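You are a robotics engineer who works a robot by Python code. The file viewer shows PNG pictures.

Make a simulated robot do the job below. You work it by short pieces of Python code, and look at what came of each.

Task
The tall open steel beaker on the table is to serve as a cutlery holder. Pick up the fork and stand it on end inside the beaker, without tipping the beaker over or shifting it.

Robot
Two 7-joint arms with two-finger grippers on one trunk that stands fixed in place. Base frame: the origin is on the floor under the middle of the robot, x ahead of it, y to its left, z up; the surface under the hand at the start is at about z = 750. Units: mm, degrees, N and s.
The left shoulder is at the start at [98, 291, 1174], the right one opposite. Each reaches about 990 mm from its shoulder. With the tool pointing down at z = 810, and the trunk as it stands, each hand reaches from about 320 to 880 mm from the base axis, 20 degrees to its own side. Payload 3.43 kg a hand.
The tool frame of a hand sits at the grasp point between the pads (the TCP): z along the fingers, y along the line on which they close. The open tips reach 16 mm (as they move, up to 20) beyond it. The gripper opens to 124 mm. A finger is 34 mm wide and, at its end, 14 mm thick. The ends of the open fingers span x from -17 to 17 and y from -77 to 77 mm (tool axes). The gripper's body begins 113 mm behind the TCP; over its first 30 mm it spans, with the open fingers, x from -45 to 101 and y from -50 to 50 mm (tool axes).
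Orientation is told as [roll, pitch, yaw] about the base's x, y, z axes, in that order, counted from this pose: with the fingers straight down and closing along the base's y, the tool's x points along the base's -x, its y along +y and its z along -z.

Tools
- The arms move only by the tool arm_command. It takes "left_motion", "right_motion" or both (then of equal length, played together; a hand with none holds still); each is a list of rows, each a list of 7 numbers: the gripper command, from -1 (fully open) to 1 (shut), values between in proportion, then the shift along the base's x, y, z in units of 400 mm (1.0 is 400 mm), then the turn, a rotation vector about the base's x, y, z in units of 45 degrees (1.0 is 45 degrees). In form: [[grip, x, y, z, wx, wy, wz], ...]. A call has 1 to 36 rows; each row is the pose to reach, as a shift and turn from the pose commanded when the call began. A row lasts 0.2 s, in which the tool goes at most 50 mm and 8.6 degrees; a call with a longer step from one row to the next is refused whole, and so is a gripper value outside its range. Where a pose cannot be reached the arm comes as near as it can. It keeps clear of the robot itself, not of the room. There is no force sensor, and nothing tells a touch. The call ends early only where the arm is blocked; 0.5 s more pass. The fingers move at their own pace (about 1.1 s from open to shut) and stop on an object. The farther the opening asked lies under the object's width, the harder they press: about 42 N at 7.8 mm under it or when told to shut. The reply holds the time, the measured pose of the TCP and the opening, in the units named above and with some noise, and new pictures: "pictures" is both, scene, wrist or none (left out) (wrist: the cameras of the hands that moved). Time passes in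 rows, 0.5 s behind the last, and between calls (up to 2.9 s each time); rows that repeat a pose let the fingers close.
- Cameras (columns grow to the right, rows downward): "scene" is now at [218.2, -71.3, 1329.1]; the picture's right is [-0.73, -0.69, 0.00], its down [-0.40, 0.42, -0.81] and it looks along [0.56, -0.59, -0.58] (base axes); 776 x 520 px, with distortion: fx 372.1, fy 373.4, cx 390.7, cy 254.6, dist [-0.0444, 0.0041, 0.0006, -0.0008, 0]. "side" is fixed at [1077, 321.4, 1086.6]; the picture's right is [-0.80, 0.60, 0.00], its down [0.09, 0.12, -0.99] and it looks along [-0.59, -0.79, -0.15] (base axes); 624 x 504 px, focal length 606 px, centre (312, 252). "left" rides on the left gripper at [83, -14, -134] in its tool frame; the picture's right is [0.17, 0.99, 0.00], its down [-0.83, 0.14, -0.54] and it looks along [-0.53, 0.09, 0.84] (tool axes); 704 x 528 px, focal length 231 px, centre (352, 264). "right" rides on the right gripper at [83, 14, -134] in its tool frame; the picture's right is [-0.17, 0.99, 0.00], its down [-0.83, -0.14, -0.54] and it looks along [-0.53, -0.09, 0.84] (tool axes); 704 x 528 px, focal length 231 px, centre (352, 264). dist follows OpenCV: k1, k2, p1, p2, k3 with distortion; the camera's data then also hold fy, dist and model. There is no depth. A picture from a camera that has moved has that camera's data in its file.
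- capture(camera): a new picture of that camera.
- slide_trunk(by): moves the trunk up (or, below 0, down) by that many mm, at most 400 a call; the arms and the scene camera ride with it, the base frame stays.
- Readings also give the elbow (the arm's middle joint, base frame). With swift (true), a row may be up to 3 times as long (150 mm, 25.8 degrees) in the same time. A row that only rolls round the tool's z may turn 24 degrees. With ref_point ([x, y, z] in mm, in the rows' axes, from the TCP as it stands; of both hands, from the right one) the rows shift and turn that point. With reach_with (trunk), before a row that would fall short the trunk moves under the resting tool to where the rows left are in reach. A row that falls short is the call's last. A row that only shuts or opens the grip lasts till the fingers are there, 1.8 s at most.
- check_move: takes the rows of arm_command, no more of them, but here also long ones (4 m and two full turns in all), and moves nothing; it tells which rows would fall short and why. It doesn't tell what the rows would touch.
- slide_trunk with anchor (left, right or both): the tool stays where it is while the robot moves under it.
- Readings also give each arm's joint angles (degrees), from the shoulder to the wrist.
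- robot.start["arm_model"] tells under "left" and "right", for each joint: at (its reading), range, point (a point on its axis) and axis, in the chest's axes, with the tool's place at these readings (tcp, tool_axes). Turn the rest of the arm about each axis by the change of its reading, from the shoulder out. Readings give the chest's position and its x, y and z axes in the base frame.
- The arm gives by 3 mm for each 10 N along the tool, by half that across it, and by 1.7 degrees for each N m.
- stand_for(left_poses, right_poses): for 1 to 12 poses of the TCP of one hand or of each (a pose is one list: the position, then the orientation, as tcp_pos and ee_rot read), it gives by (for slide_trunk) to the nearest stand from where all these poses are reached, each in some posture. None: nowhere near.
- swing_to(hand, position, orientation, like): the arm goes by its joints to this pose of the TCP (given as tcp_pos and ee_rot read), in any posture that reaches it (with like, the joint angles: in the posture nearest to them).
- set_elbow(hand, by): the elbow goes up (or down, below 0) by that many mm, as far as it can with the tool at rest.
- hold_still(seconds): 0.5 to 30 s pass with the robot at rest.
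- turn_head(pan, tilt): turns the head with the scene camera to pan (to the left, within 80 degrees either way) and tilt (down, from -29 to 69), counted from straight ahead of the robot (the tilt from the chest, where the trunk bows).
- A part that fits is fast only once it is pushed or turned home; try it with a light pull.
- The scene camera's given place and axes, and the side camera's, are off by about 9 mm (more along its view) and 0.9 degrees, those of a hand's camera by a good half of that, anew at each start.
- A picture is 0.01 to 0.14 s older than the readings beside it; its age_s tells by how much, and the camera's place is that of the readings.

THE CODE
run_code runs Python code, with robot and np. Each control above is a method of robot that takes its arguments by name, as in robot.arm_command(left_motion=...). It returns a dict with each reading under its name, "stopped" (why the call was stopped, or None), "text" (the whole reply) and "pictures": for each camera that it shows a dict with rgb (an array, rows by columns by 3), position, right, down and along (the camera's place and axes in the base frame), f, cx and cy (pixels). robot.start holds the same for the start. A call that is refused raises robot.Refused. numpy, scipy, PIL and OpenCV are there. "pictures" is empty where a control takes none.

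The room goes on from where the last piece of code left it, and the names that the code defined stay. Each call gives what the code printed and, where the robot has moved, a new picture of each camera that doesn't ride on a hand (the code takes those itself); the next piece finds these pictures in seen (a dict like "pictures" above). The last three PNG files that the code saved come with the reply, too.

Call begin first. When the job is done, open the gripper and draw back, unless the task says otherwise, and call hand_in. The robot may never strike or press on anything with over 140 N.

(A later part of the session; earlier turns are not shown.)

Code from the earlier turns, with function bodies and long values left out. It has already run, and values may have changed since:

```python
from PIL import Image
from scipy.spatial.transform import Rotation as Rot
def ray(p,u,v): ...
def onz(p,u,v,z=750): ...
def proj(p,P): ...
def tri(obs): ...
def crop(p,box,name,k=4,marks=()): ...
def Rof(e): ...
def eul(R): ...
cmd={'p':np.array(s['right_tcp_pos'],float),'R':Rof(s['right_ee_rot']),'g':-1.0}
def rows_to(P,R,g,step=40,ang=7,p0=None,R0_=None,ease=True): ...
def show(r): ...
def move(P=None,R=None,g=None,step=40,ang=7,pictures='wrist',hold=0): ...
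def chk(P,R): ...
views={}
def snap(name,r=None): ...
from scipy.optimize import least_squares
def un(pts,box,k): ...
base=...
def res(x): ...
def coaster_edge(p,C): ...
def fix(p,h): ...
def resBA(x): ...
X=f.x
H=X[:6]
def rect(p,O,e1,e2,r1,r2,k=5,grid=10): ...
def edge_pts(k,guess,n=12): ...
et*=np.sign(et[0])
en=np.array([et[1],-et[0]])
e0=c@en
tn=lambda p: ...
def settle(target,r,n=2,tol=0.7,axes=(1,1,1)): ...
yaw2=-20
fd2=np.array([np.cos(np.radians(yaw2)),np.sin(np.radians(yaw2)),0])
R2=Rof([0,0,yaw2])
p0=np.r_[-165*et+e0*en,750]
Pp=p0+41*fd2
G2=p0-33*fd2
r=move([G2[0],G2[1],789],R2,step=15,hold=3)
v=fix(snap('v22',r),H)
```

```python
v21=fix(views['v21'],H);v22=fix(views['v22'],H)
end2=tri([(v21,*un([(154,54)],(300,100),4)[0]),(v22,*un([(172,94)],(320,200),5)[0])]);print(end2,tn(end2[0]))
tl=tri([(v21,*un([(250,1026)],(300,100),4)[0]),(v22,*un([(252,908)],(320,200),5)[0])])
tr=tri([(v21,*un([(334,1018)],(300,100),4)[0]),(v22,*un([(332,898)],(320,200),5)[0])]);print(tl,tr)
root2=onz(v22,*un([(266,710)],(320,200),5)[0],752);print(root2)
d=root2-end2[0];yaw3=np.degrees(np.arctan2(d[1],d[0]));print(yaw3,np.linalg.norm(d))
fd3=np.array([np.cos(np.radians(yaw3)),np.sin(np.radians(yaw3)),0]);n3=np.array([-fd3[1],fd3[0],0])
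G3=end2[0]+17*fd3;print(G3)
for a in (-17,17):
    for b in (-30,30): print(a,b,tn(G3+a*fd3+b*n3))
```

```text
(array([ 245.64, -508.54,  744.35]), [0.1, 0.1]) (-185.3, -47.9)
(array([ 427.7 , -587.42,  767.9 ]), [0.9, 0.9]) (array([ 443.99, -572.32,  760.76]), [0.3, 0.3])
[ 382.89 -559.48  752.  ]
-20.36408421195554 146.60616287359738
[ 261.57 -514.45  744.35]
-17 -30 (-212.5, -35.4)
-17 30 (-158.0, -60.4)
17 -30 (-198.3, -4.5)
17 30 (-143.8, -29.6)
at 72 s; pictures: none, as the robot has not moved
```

```python
R3=Rof([0,0,yaw3-0.2]); G3=end2[0]+16*fd3
r=move([G3[0]-0.5,G3[1]-0.7,774],R3,g=0.6,step=8,hold=3,pictures='none')
r=settle([G3[0],G3[1],772],r,1)
r=move(cmd['p']+[0,0,-9],step=5,hold=2,pictures='none')
r=move(cmd['p']+[0,0,-9],step=5,hold=2); v=fix(snap('v23',r),H)
crop(v,(320,220,410,420),'a.png',5,[proj(v,end2[0]),proj(v,root2)])
print(tn(r['right_tcp_pos']),(np.array(r['right_tcp_pos'])-G3)@n3)
```

```text
{'time_s': 73.5, 'right_tcp_pos': [260.1, -514.8, 773.1], 'right_ee_rot': [-0.1, 0.0, -20.3], 'right_opening': 24.1, 'right_joint angles': [14.4, 122.3, -35.9, 139.9, -27.1, -14.4, 146.3], 'right_elbow': [187.2, -627.0, 1339.6], 'stopped': None}
{'time_s': 74.2, 'right_tcp_pos': [259.6, -514.5, 772.1], 'right_ee_rot': [-0.1, 0.0, -20.3], 'right_opening': 24.1, 'right_joint angles': [14.0, 122.0, -35.5, 139.8, -27.3, -14.5, 146.4], 'right_elbow': [188.3, -626.6, 1336.9], 'stopped': None}
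{'time_s': 75.1, 'right_tcp_pos': [260.9, -512.8, 762.0], 'right_ee_rot': [-0.1, 0.0, -20.3], 'right_opening': 24.1, 'right_joint angles': [12.4, 120.3, -34.3, 138.8, -27.8, -15.5, 146.1], 'right_elbow': [191.5, -629.7, 1329.6], 'stopped': None}
{'time_s': 76.0, 'right_tcp_pos': [260.6, -512.6, 753.1], 'right_ee_rot': [-0.1, 0.0, -20.3], 'right_opening': 24.1, 'right_joint angles': [10.2, 119.1, -33.1, 138.0, -27.5, -16.5, 145.7], 'right_elbow': [194.5, -636.9, 1320.3], 'stopped': None}
(-177.5, -34.5) 1.3975648363428212
at 76 s; pictures: scene, side, v23.png, a.png
```

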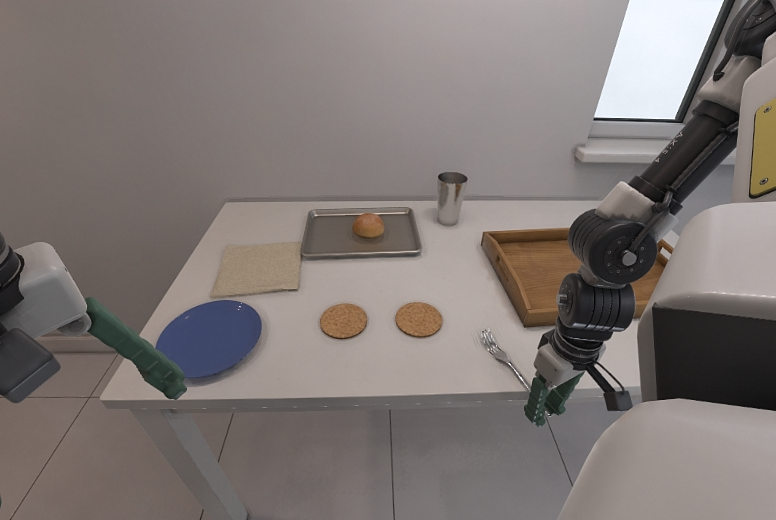

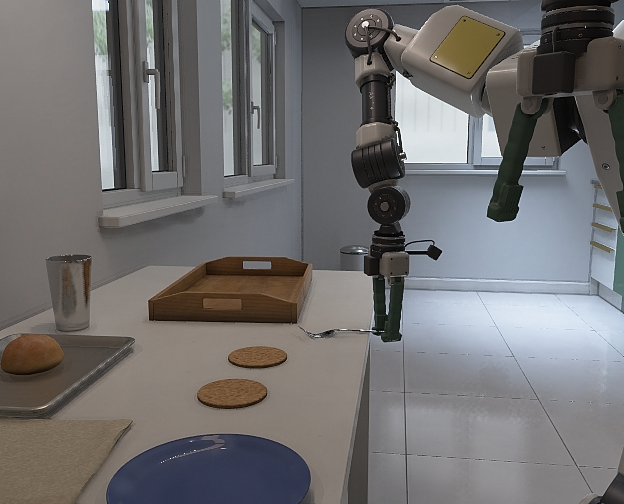

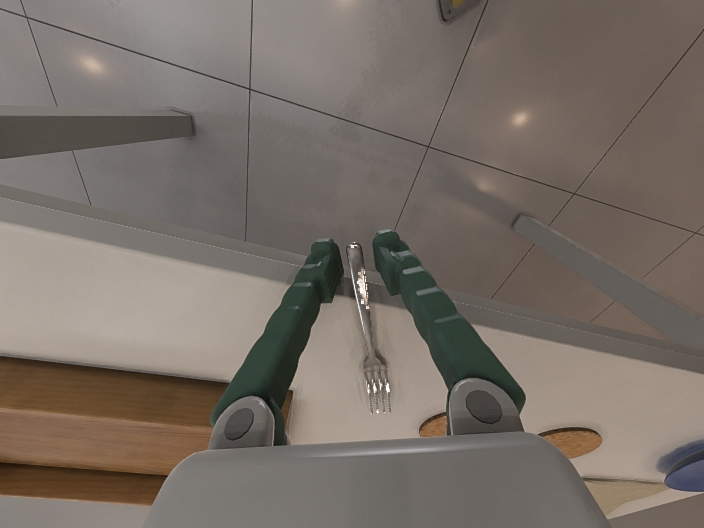

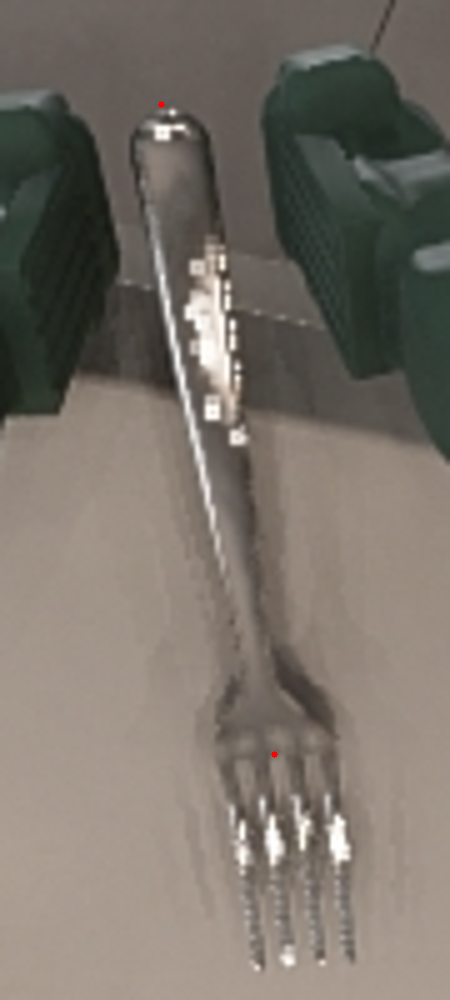

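```python
r=move(cmd['p']-0.7*n3,g=0.75,hold=3,pictures='none')
r=move(g=0.88,hold=3,pictures='none')
r=move(g=1.0,hold=3); v=fix(snap('v24',r),H)
crop(v,(320,220,410,420),'a.png',5)
```

```text
{'time_s': 77.2, 'right_tcp_pos': [260.6, -512.5, 753.1], 'right_ee_rot': [-0.1, 0.1, -20.8], 'right_opening': 15.5, 'right_joint angles': [10.2, 119.1, -33.1, 138.0, -27.5, -16.5, 146.2], 'right_elbow': [189.8, -637.4, 1317.7], 'stopped': None}
{'time_s': 78.4, 'right_tcp_pos': [260.8, -513.2, 752.9], 'right_ee_rot': [-0.1, 0.1, -20.8], 'right_opening': 7.2, 'right_joint angles': [10.1, 119.0, -33.0, 137.9, -27.6, -16.5, 146.1], 'right_elbow': [192.7, -636.9, 1317.9], 'stopped': None}
{'time_s': 79.8, 'right_tcp_pos': [260.8, -513.2, 752.9], 'right_ee_rot': [-0.1, 0.1, -20.8], 'right_opening': 0.1, 'right_joint angles': [10.1, 119.0, -33.0, 137.9, -27.6, -16.5, 146.1], 'right_elbow': [192.7, -636.9, 1317.9], 'stopped': None}
at 80 s; pictures: scene, side, v24.png, a.png
```

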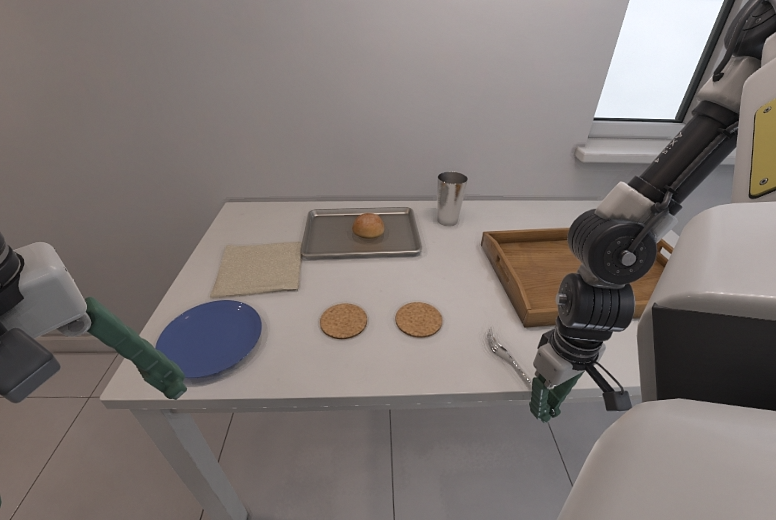

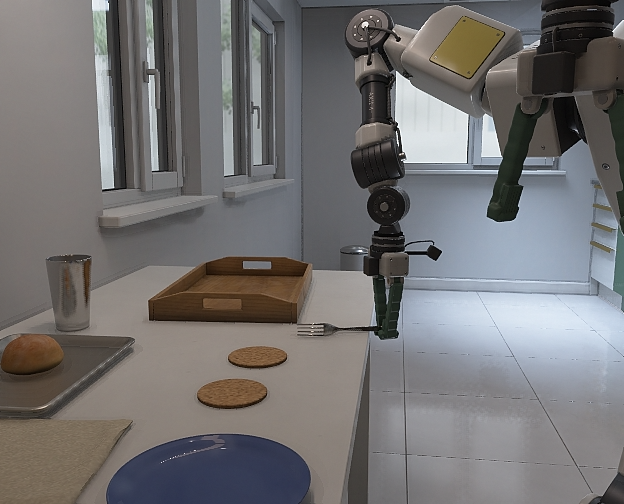

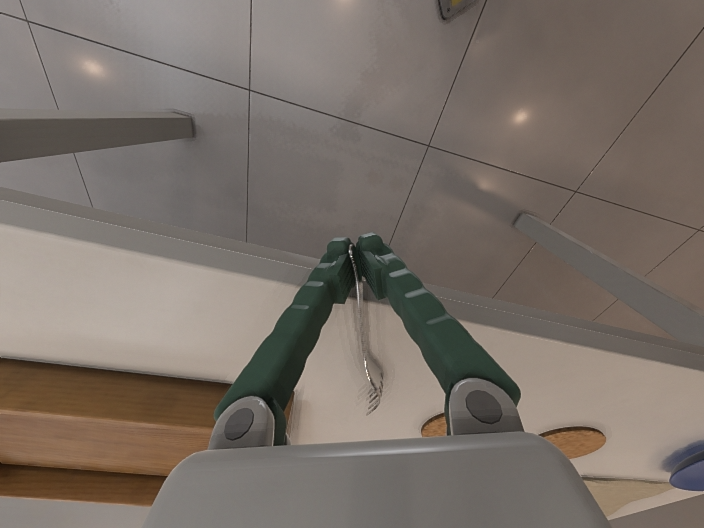

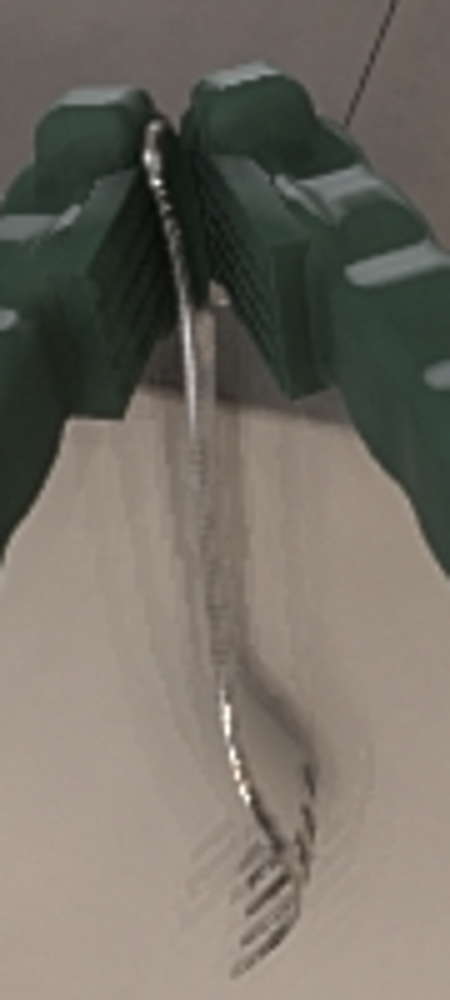

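```python
r=move(cmd['p']+[0,0,22],step=4,hold=3); v=fix(snap('v25',r),H)
crop(v,(320,220,410,420),'a.png',5)
crop(robot.capture(camera='side')['pictures']['side'],(285,295,415,350),'b.png',8)
```

```text
{'time_s': 81.7, 'right_tcp_pos': [260.8, -513.5, 776.3], 'right_ee_rot': [-0.1, 0.1, -20.8], 'right_opening': 0.1, 'right_joint angles': [14.0, 122.7, -35.7, 139.9, -26.8, -14.2, 147.0], 'right_elbow': [189.8, -625.7, 1344.1], 'stopped': None}
at 82 s; pictures: scene, side, v25.png, a.png, b.png
```

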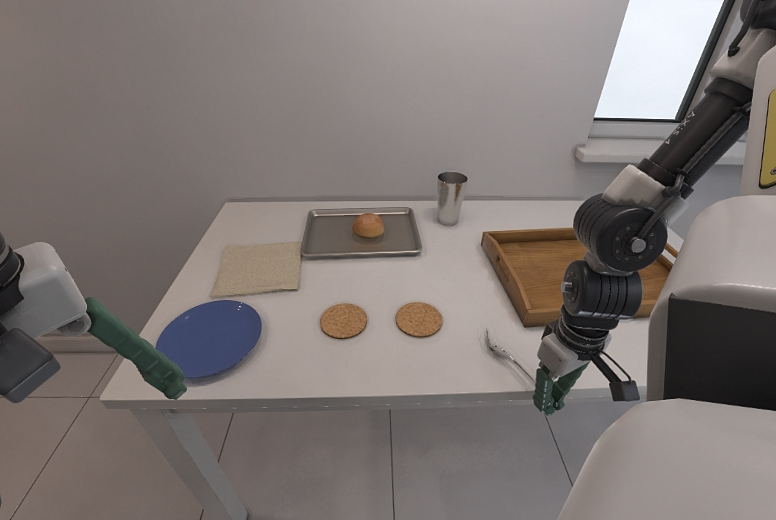

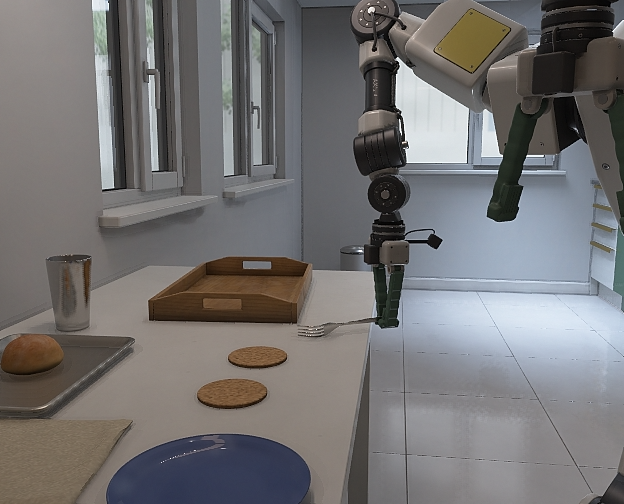

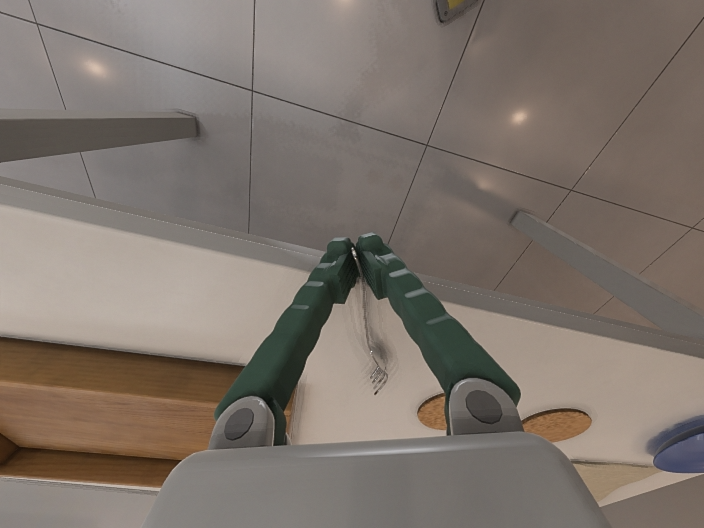

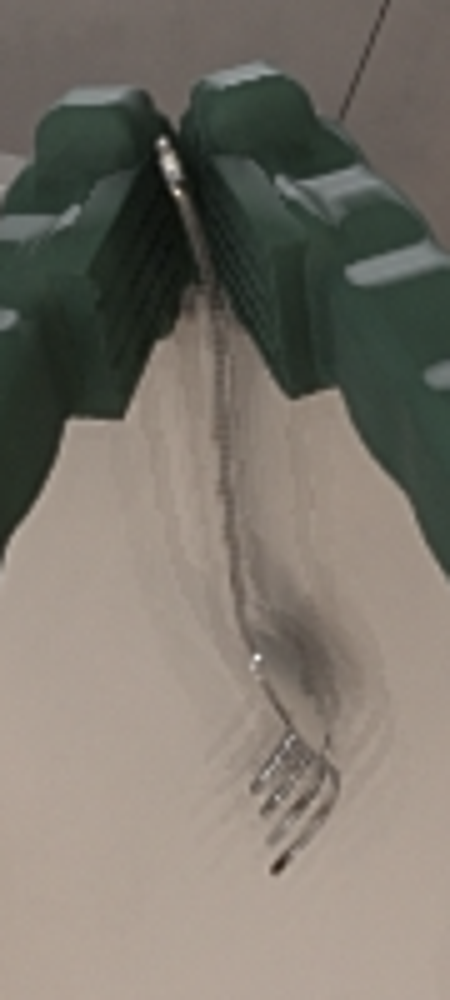

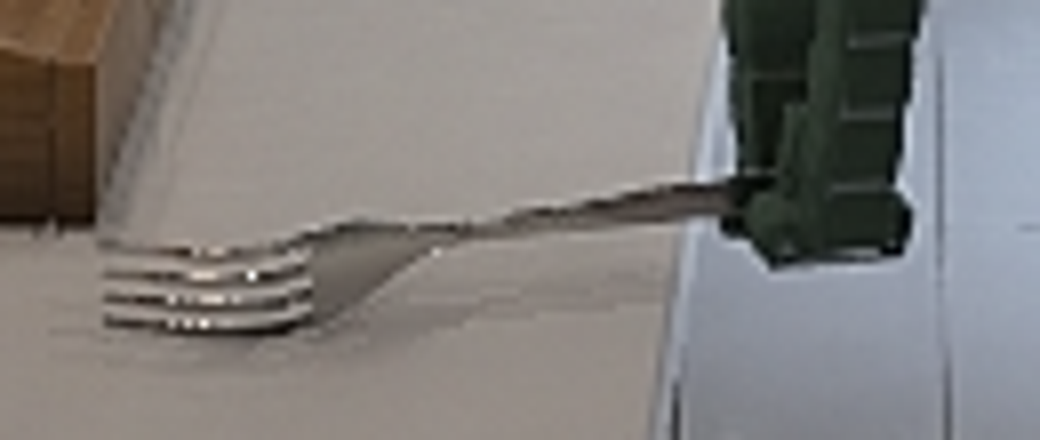

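```python
r=move(cmd['p']+[0,0,-21],step=4,hold=3,pictures='none')
r=move(g=0.9,hold=4); v=fix(snap('v26',r),H)
crop(v,(320,220,410,420),'a.png',5)
crop(robot.capture(camera='side')['pictures']['side'],(285,295,415,350),'b.png',8)
```

```text
{'time_s': 83.6, 'right_tcp_pos': [260.3, -515.5, 753.9], 'right_ee_rot': [-0.1, 0.1, -20.8], 'right_opening': 0.1, 'right_joint angles': [11.0, 119.1, -33.7, 138.1, -27.7, -16.3, 146.0], 'right_elbow': [193.5, -637.6, 1320.2], 'stopped': None}
{'time_s': 84.8, 'right_tcp_pos': [260.4, -515.6, 753.9], 'right_ee_rot': [-0.1, 0.1, -20.8], 'right_opening': 5.6, 'right_joint angles': [11.0, 119.1, -33.7, 138.1, -27.7, -16.3, 146.0], 'right_elbow': [193.5, -637.6, 1320.2], 'stopped': None}
at 85 s; pictures: scene, side, v26.png, a.png, b.png
```

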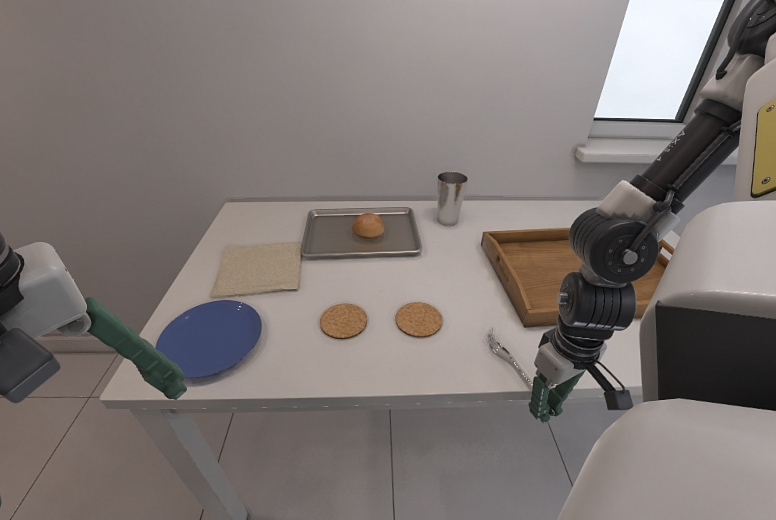

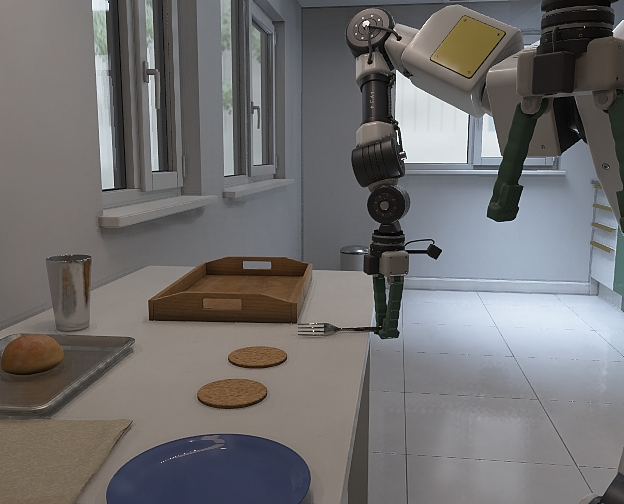

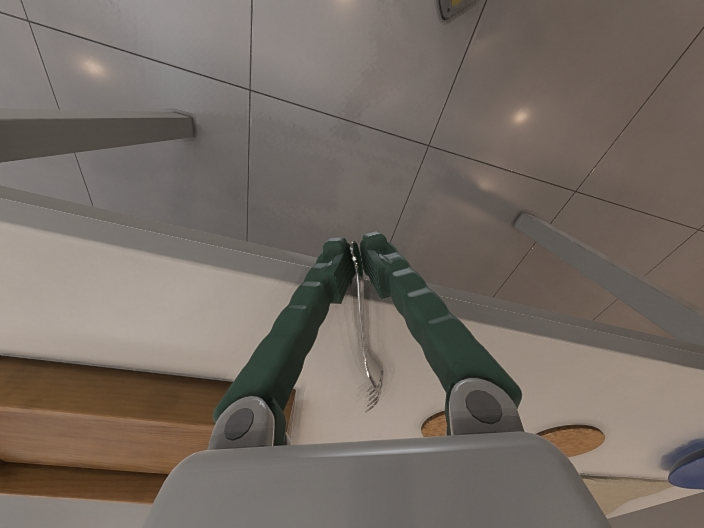

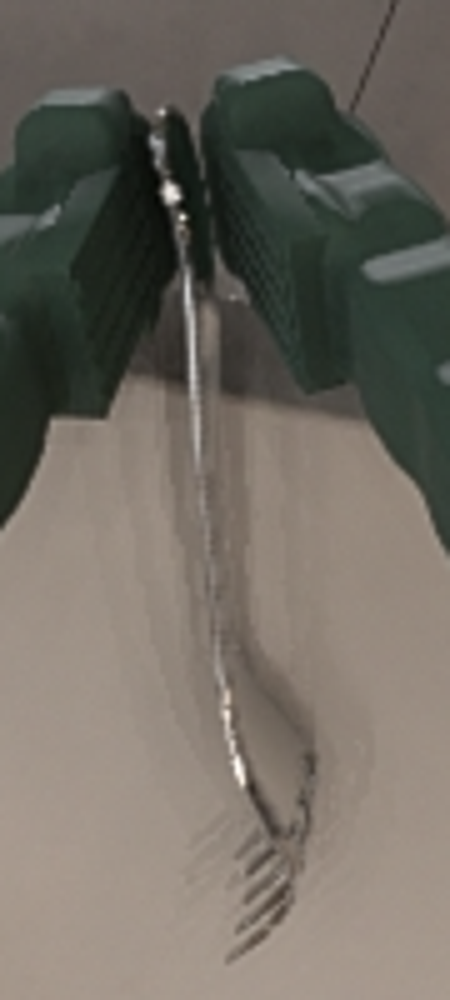

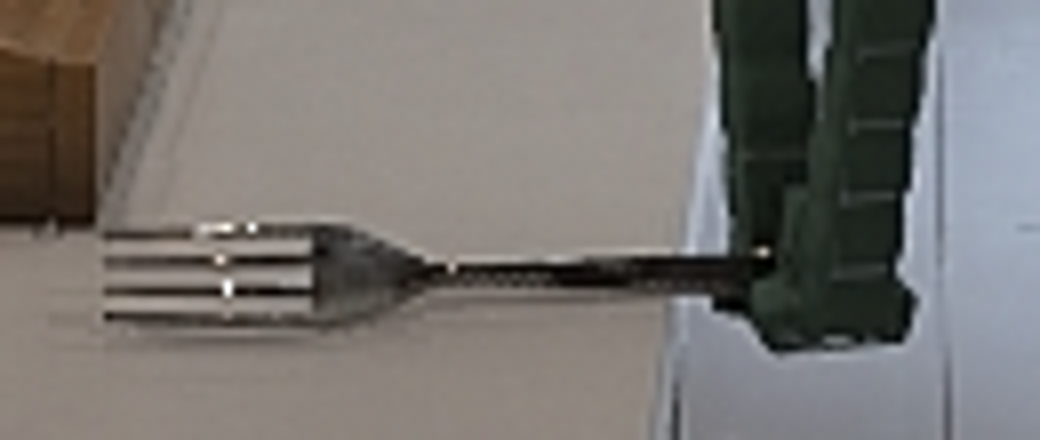

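```python
r=move(cmd['p']+[0,0,9.5],step=2.5,hold=3); v=fix(snap('v27',r),H)
crop(v,(320,220,410,420),'a.png',5)
crop(robot.capture(camera='side')['pictures']['side'],(285,295,415,350),'b.png',8)
```

```text
{'time_s': 86.3, 'right_tcp_pos': [260.4, -514.0, 764.3], 'right_ee_rot': [-0.1, 0.1, -20.8], 'right_opening': 5.6, 'right_joint angles': [12.5, 120.6, -34.7, 138.9, -27.4, -15.4, 146.4], 'right_elbow': [189.4, -628.6, 1332.8], 'stopped': None}
at 86 s; pictures: scene, side, v27.png, a.png, b.png
```

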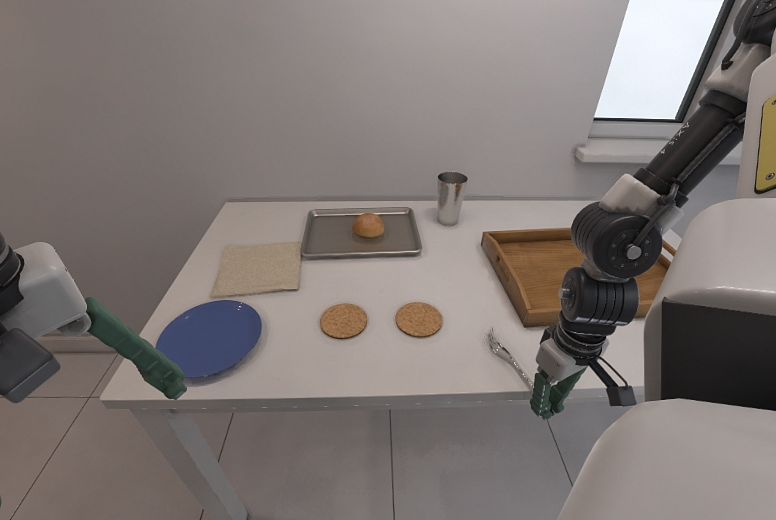

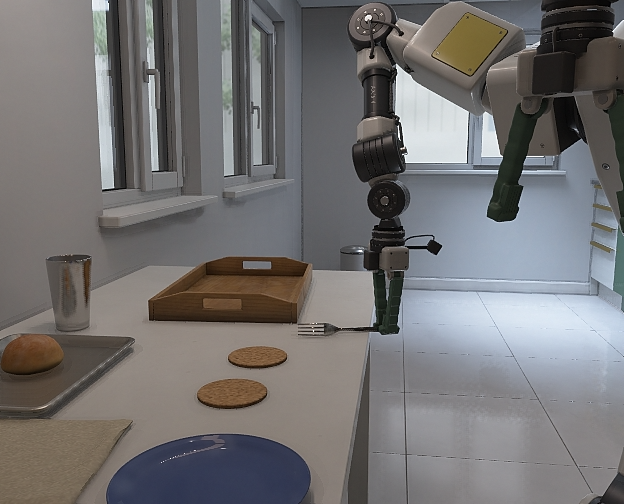

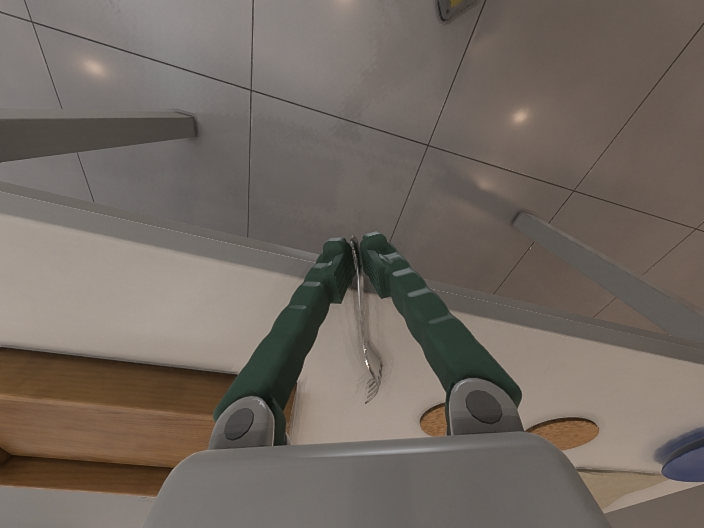

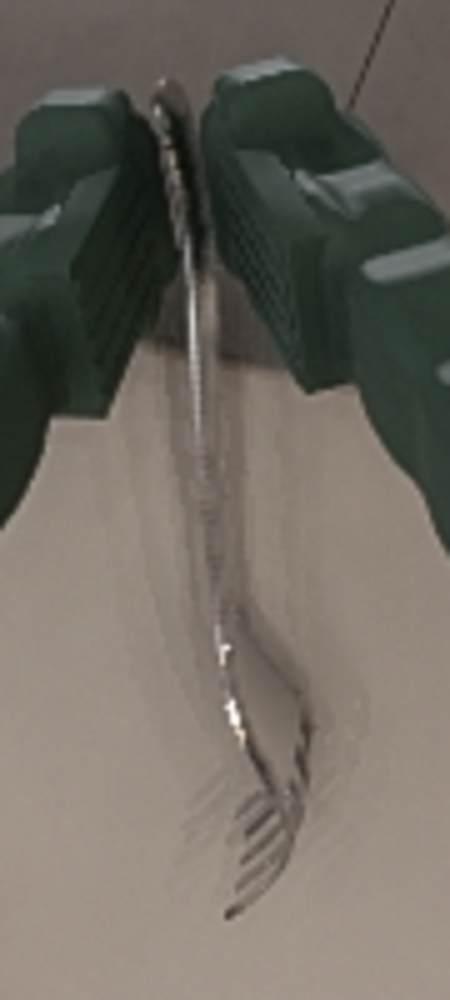

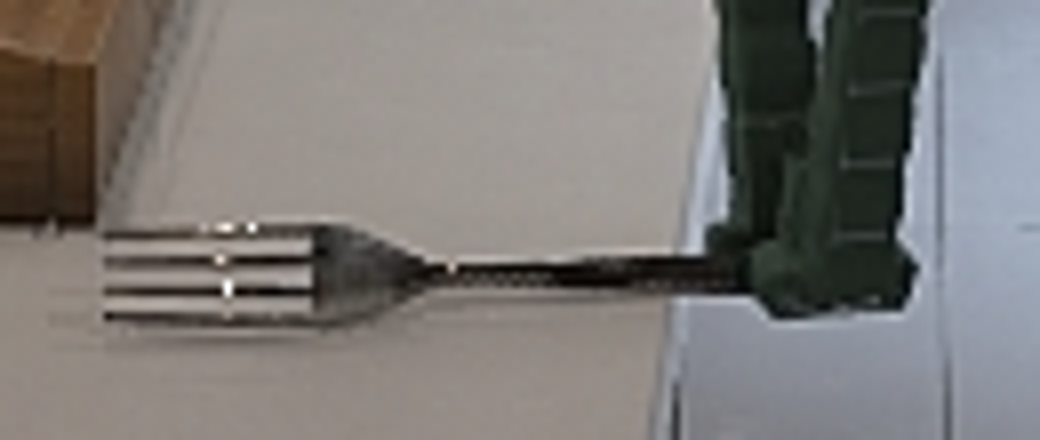

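```python
r=move(g=1.0,hold=3); v=fix(snap('v28',r),H)
crop(v,(320,220,410,420),'a.png',5)
r=move(cmd['p']+[0,0,20],step=4,hold=3); v=fix(snap('v29',r),H)
crop(v,(320,220,410,420),'c.png',5)
crop(robot.capture(camera='side')['pictures']['side'],(285,295,415,350),'b.png',8)
```

```text
{'time_s': 87.5, 'right_tcp_pos': [260.2, -513.6, 763.4], 'right_ee_rot': [-0.1, 0.1, -20.8], 'right_opening': 3.5, 'right_joint angles': [12.6, 120.8, -34.8, 139.0, -27.4, -15.3, 146.4], 'right_elbow': [187.3, -629.1, 1330.0], 'stopped': None}
{'time_s': 89.2, 'right_tcp_pos': [260.2, -512.8, 784.0], 'right_ee_rot': [-0.1, 0.1, -20.8], 'right_opening': 3.5, 'right_joint angles': [15.7, 124.0, -36.5, 140.7, -27.0, -13.2, 147.3], 'right_elbow': [185.4, -623.0, 1353.3], 'stopped': None}
at 89 s; pictures: scene, side, v29.png, c.png, b.png
```

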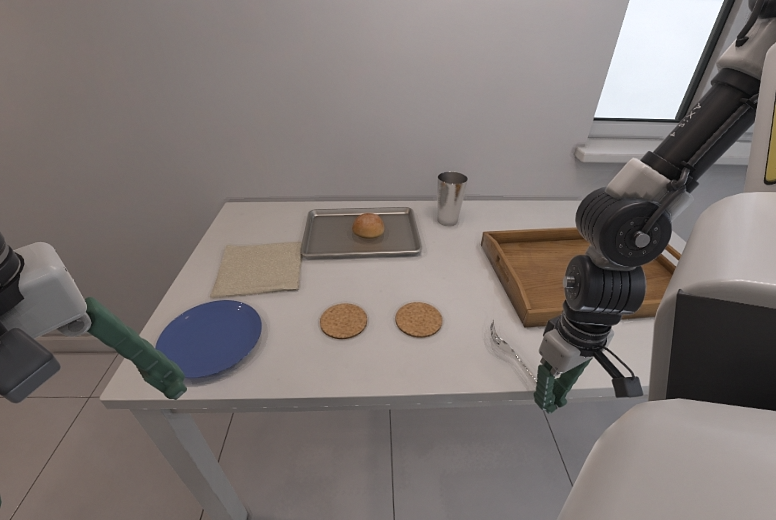

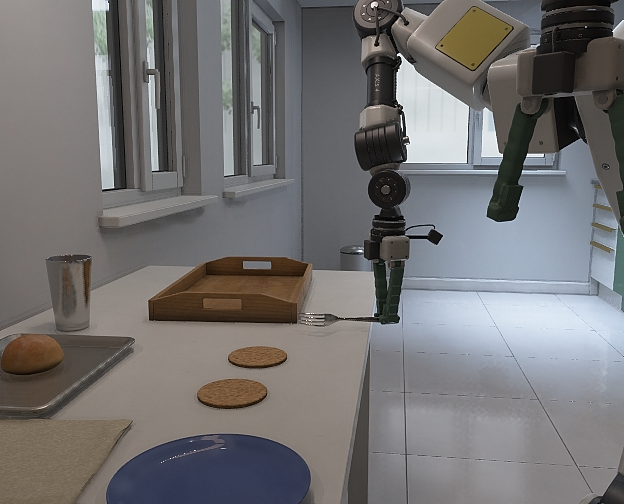

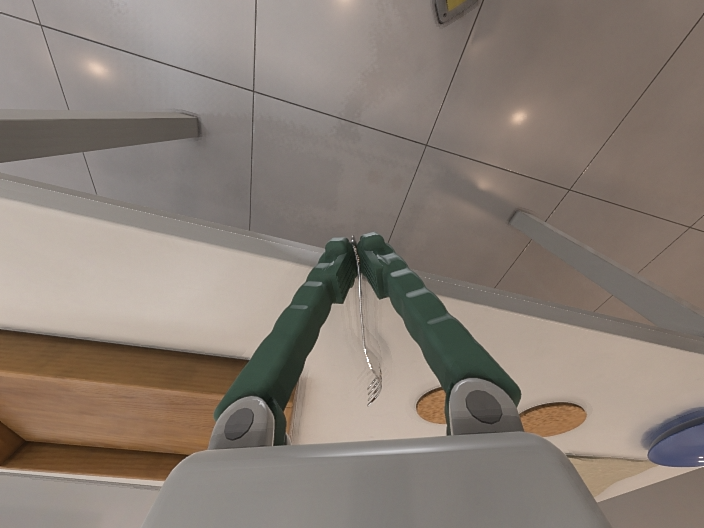

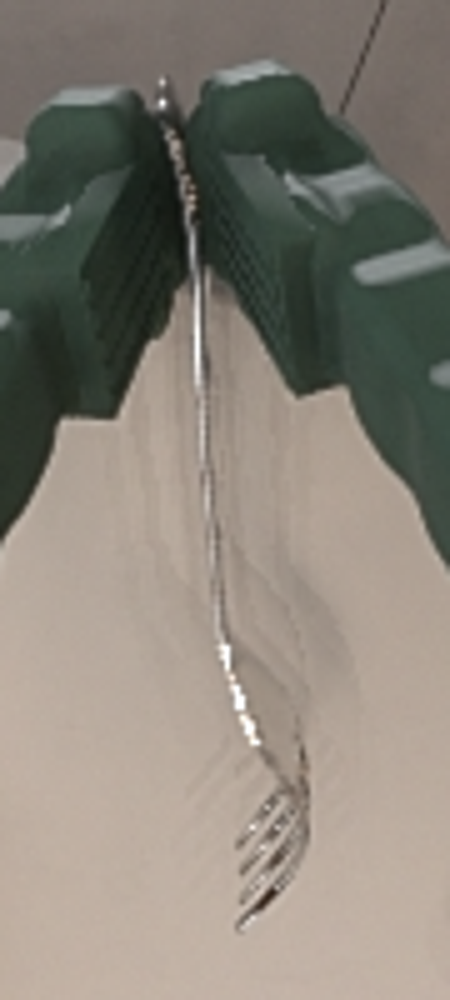

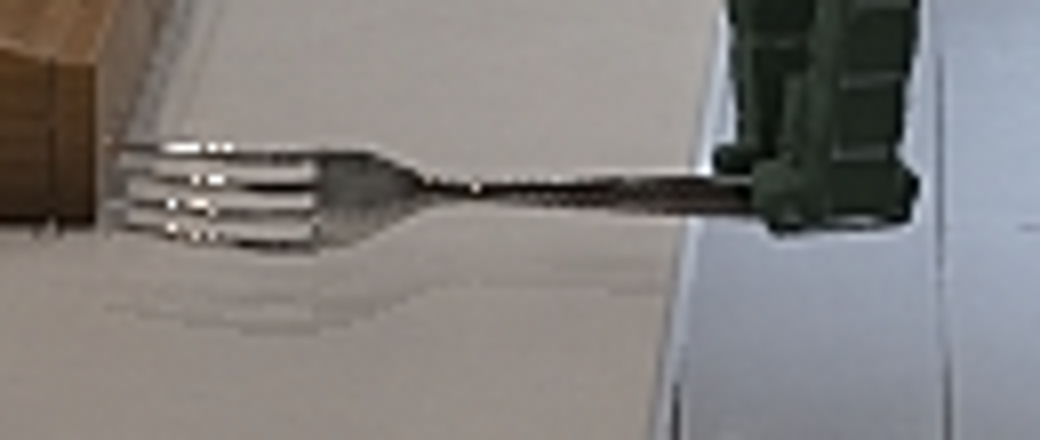

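```python
r=move(cmd['p']+75*fd3+[0,0,8],step=15,hold=1,pictures='none')
r=robot.hold_still(seconds=3); show(r)
v=fix(snap('v30'),H)
a=np.hstack([np.array(Image.fromarray(views[k]['rgb']).crop((330,225,400,415)).resize((350,950),Image.BICUBIC)) for k in ('v28','v29','v30')])
Image.fromarray(a).save('a.png')
```

```text
{'time_s': 90.9, 'right_tcp_pos': [331.3, -540.6, 791.6], 'right_ee_rot': [-0.2, 0.2, -20.8], 'right_opening': 3.5, 'right_joint angles': [10.1, 126.0, -24.7, 130.6, -30.0, -2.2, 150.0], 'right_elbow': [210.9, -609.1, 1356.9], 'stopped': None}
{'time_s': 93.9, 'right_tcp_pos': [331.2, -540.5, 791.4], 'right_ee_rot': [-0.1, 0.2, -20.8], 'right_opening': 3.5, 'right_joint angles': [10.2, 125.9, -24.7, 130.6, -30.0, -2.2, 150.0], 'right_elbow': [210.9, -609.1, 1356.9], 'stopped': None}
at 94 s; pictures: scene, side, v30.png, a.png
```

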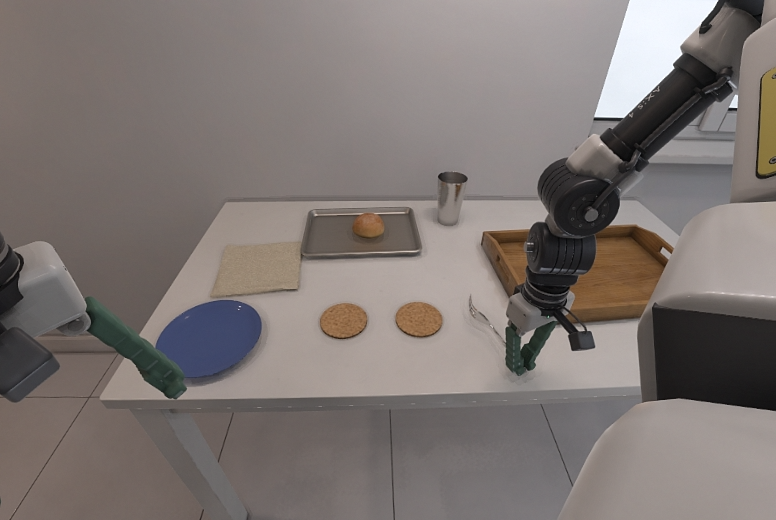

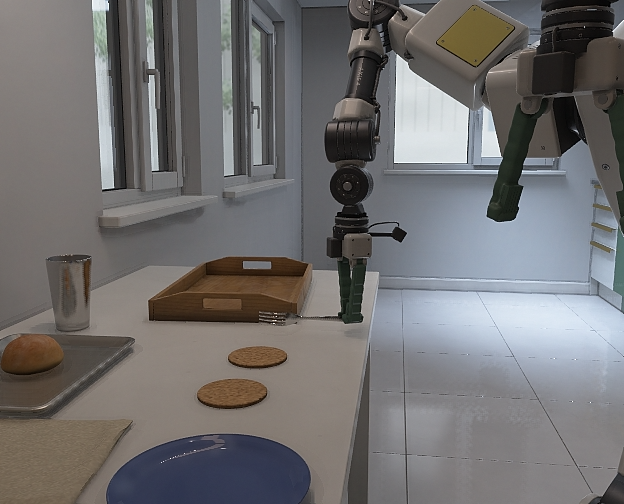

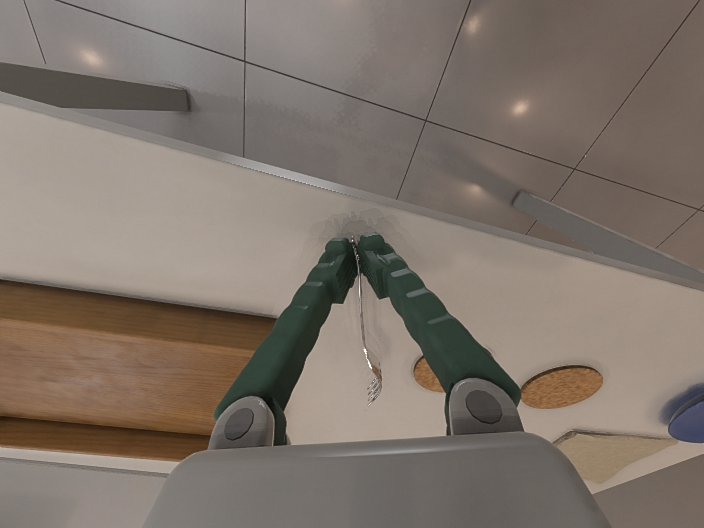

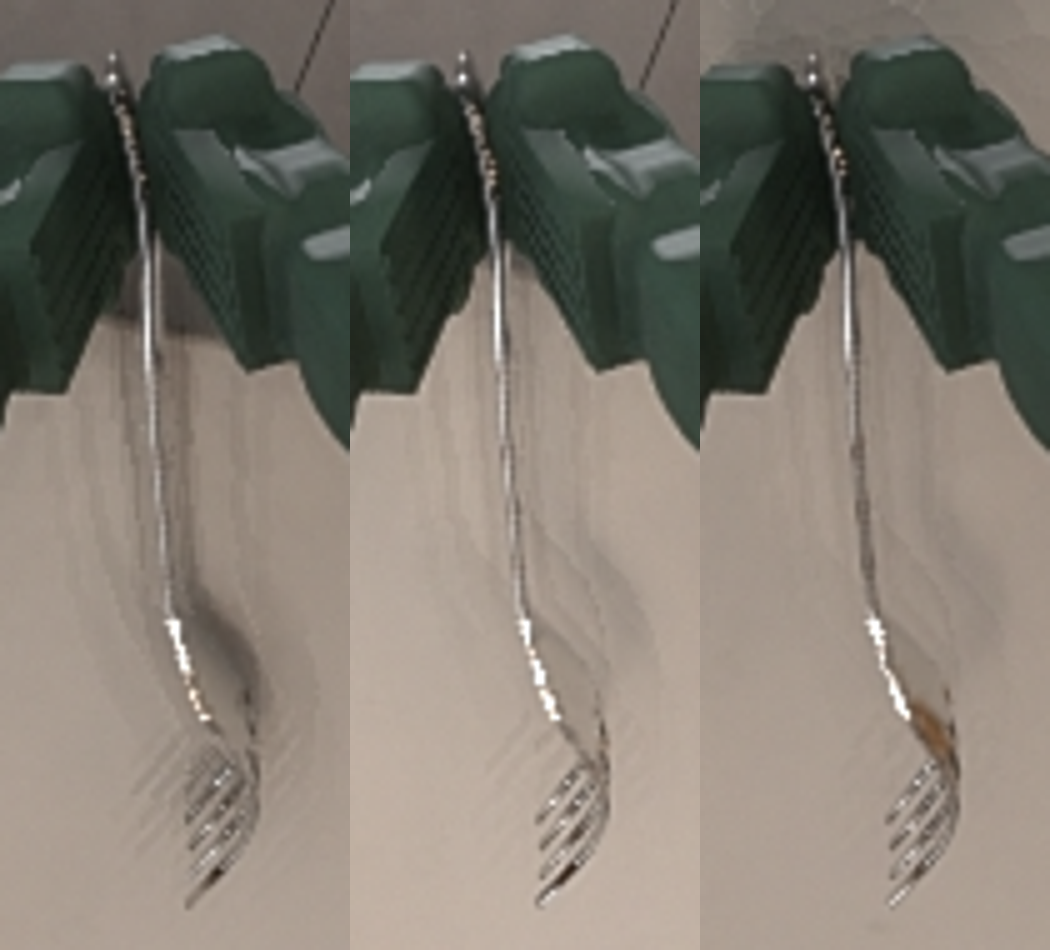

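```python
Pt=np.array(r['right_tcp_pos']);Rt=Rof(r['right_ee_rot'])
def totool(v,Pt,Rt):
    q=dict(v); q['position']=Rt.T@(np.array(v['position'])-Pt)
    for k in ('right','down','along'): q[k]=Rt.T@np.array(v[k])
    return q
VT=totool(v,Pt,Rt); print(VT['position'])
endT=onz(VT,*un([(112,52)],(330,225),5)[0],13);print('end',endT)
tipsT=[]
for uv in un([(188,823),(188,848),(189,877),(189,908)],(330,225),5):
    o,d=ray(VT,*uv); ts=np.linspace(200,400,2000); Q=o+ts[:,None]*d
    i=np.argmin(np.abs(np.linalg.norm(Q-endT,axis=1)-194.2)); tipsT.append(Q[i]);print(Q[i])
tipT=np.mean(tipsT,0);print(tipT)
r=move([420,-590,860],Rof([0,0,20]),step=25,ang=6,pictures='none')
r=move([540,-670,900],Rof([0,10,110]),step=25,ang=6,pictures='none')
r=move([600,-750,1040],Rof([0,70,137]),step=25,ang=5,hold=2);snap('v31',r)
```

```text
[  90.27   13.29 -138.7 ]
end [19.01  0.55 13.  ]
[-174.7   -12.82    8.11]
[-174.42  -13.06    2.28]
[-173.89  -13.08   -4.33]
[-173.21  -13.32  -11.13]
[-174.05  -13.07   -1.27]
{'time_s': 95.8, 'right_tcp_pos': [419.7, -588.6, 859.2], 'right_ee_rot': [-0.5, -0.1, 20.0], 'right_opening': 3.5, 'right_joint angles': [10.6, 133.0, -18.6, 116.2, -31.9, 16.8, 107.9], 'right_elbow': [229.1, -578.5, 1390.8], 'stopped': None}
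{'time_s': 99.4, 'right_tcp_pos': [540.2, -669.5, 897.9], 'right_ee_rot': [0.0, 10.2, 110.1], 'right_opening': 3.5, 'right_joint angles': [-1.6, 134.9, -4.1, 93.3, -41.0, 22.2, 11.8], 'right_elbow': [283.4, -564.1, 1370.1], 'stopped': None}
{'time_s': 103.0, 'right_tcp_pos': [600.5, -750.2, 1037.3], 'right_ee_rot': [0.0, 70.1, 137.0], 'right_opening': 3.5, 'right_joint angles': [17.8, 127.4, -19.5, 114.7, -19.0, -49.3, -22.1], 'right_elbow': [190.9, -605.0, 1381.4], 'stopped': None}
at 103 s; pictures: scene, side, v31.png
```

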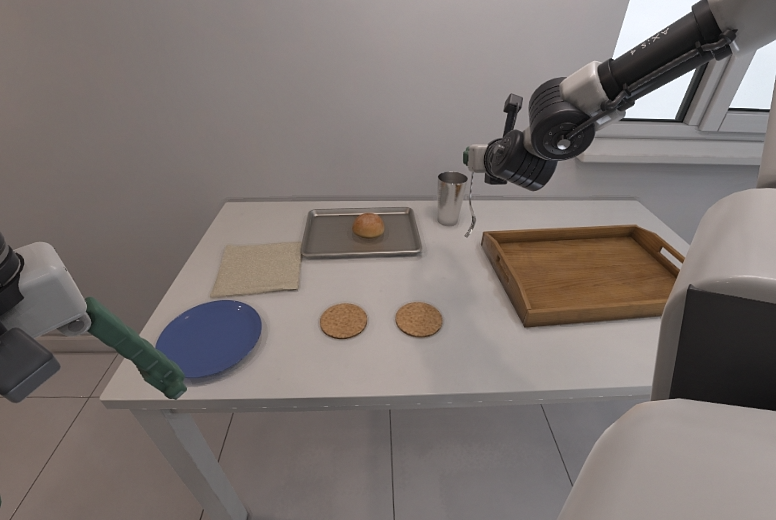

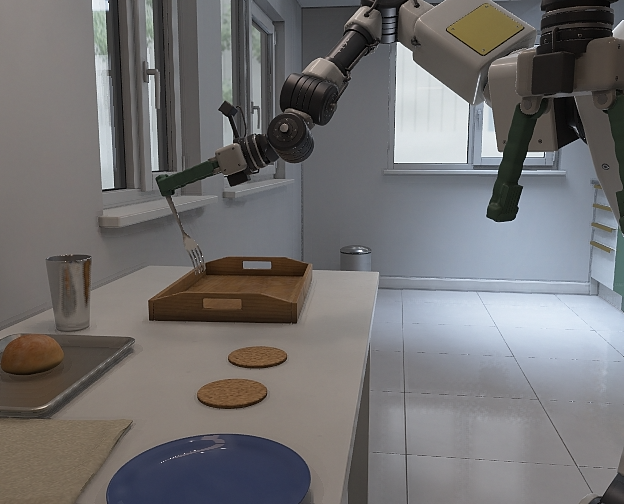

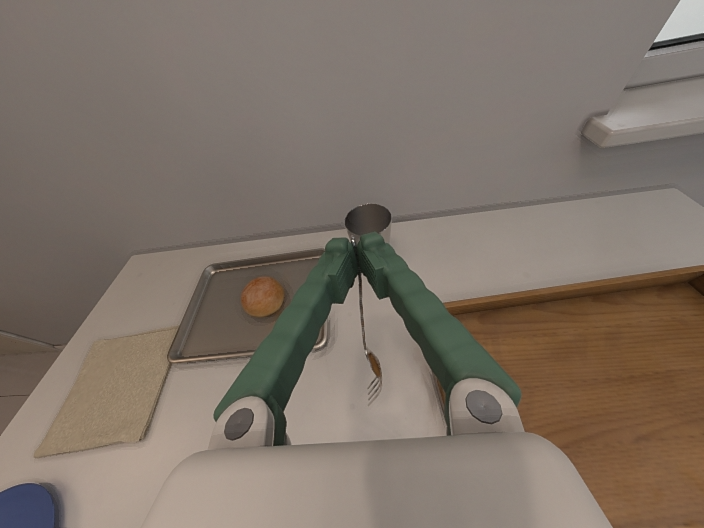

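```python
BC=X[12:15].copy();BR=X[15]
v3=fix(views['v3'],H)
arc=un([(315,655),(335,590),(380,545),(420,528),(465,523),(520,540),(570,575),(593,605)],(320,245),8)
fb=least_squares(lambda x:[np.linalg.norm(onz(v3,u,w,x[0])[:2]-BC[:2])-x[1] for u,w in arc],[753,28]);print('inner bottom',fb.x,fb.fun)
for k,pp in base.items():
    print(k,[round(np.linalg.norm(onz(fix(views[k],H),u,w,751)[:2]-BC[:2]),1) for u,w in pp])
def Rfin(roll,pit=89):
    return Rof([0,pit,137])@Rot.from_euler('z',roll,degrees=True).as_matrix()
for ro in (-10,0,10):
    R=Rfin(ro); d=R@(endT-tipT); print(ro,d, 'lean',np.degrees(np.arctan2(np.hypot(*d[:2]),d[2])),'along +y',d@Rfin(0)[:,1])
def meas(r): return np.array(r['right_tcp_pos'],float),Rof(r['right_ee_rot'])
def report(r):
    P,R=meas(r); t=P+R@tipT
    low=min((P+R@q)[2] for q in tipsT)
    print('tip rel',t[:2]-BC[:2],'z',round(t[2],1),'lowest',round(low,1),'rot err',Rot.from_matrix(cmd['R'].T@R).as_rotvec(degrees=True),'pos err',P-cmd['p'])
def circ(p,c,rad,n=36): return [proj(p,np.array(c)+rad*np.array([np.cos(a),np.sin(a),0])) for a in np.linspace(0,2*np.pi,n,endpoint=False)]
Rh=Rfin(0,88)
Ph=np.array([BC[0],BC[1],930])-Rh@tipT; print(Ph)
r=move([640,-790,Ph[2]+2],Rh,step=25,ang=5,pictures='none')
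r=move(Ph+[0,0,2],Rh,step=20,hold=3); v=fix(snap('v32',r),H); report(r)
P,R=meas(r)
crop(v,(310,300,440,450),'a.png',6,circ(v,BC,BR)+[proj(v,P+R@q) for q in tipsT])
```

```text
inner bottom [756.25  28.14] [-0.18  0.15  0.18  0.1   0.13 -0.58 -0.14  0.34]
v2 [np.float64(32.0), np.float64(31.7), np.float64(31.7), np.float64(32.5), np.float64(32.7), np.float64(32.7)]
v4 [np.float64(32.5), np.float64(31.3), np.float64(30.9), np.float64(30.7), np.float64(30.8), np.float64(31.3), np.float64(32.8)]
-10 [ 26.61   2.69 192.22] lean 7.921228231045947 along +y -20.115025514799697
0 [  3.61 -21.99 192.79] lean 6.592783896767609 along +y 13.617349507719915
10 [-19.18 -46.29 187.49] lean 14.962850229251352 along +y 46.935968256158795
[ 746.5  -916.12 1103.9 ]
{'time_s': 104.3, 'right_tcp_pos': [640.0, -788.7, 1104.6], 'right_ee_rot': [-6.5, 88.0, 130.4], 'right_opening': 3.5, 'right_joint angles': [9.9, 130.1, -22.6, 106.4, 5.7, -60.5, -33.7], 'right_elbow': [224.3, -592.3, 1378.6], 'stopped': None}
{'time_s': 106.8, 'right_tcp_pos': [747.0, -916.2, 1104.9], 'right_ee_rot': [-6.0, 88.0, 131.0], 'right_opening': 3.5, 'right_joint angles': [-17.2, 127.3, -3.3, 64.8, 3.8, -36.2, -28.7], 'right_elbow': [299.3, -595.2, 1292.4], 'stopped': None}
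tip rel [0.95 0.36] z 931.0 lowest 930.1 rot err [0.   0.01 0.21] pos err [ 0.5  -0.08 -1.  ]
at 107 s; pictures: scene, side, v32.png, a.png
```

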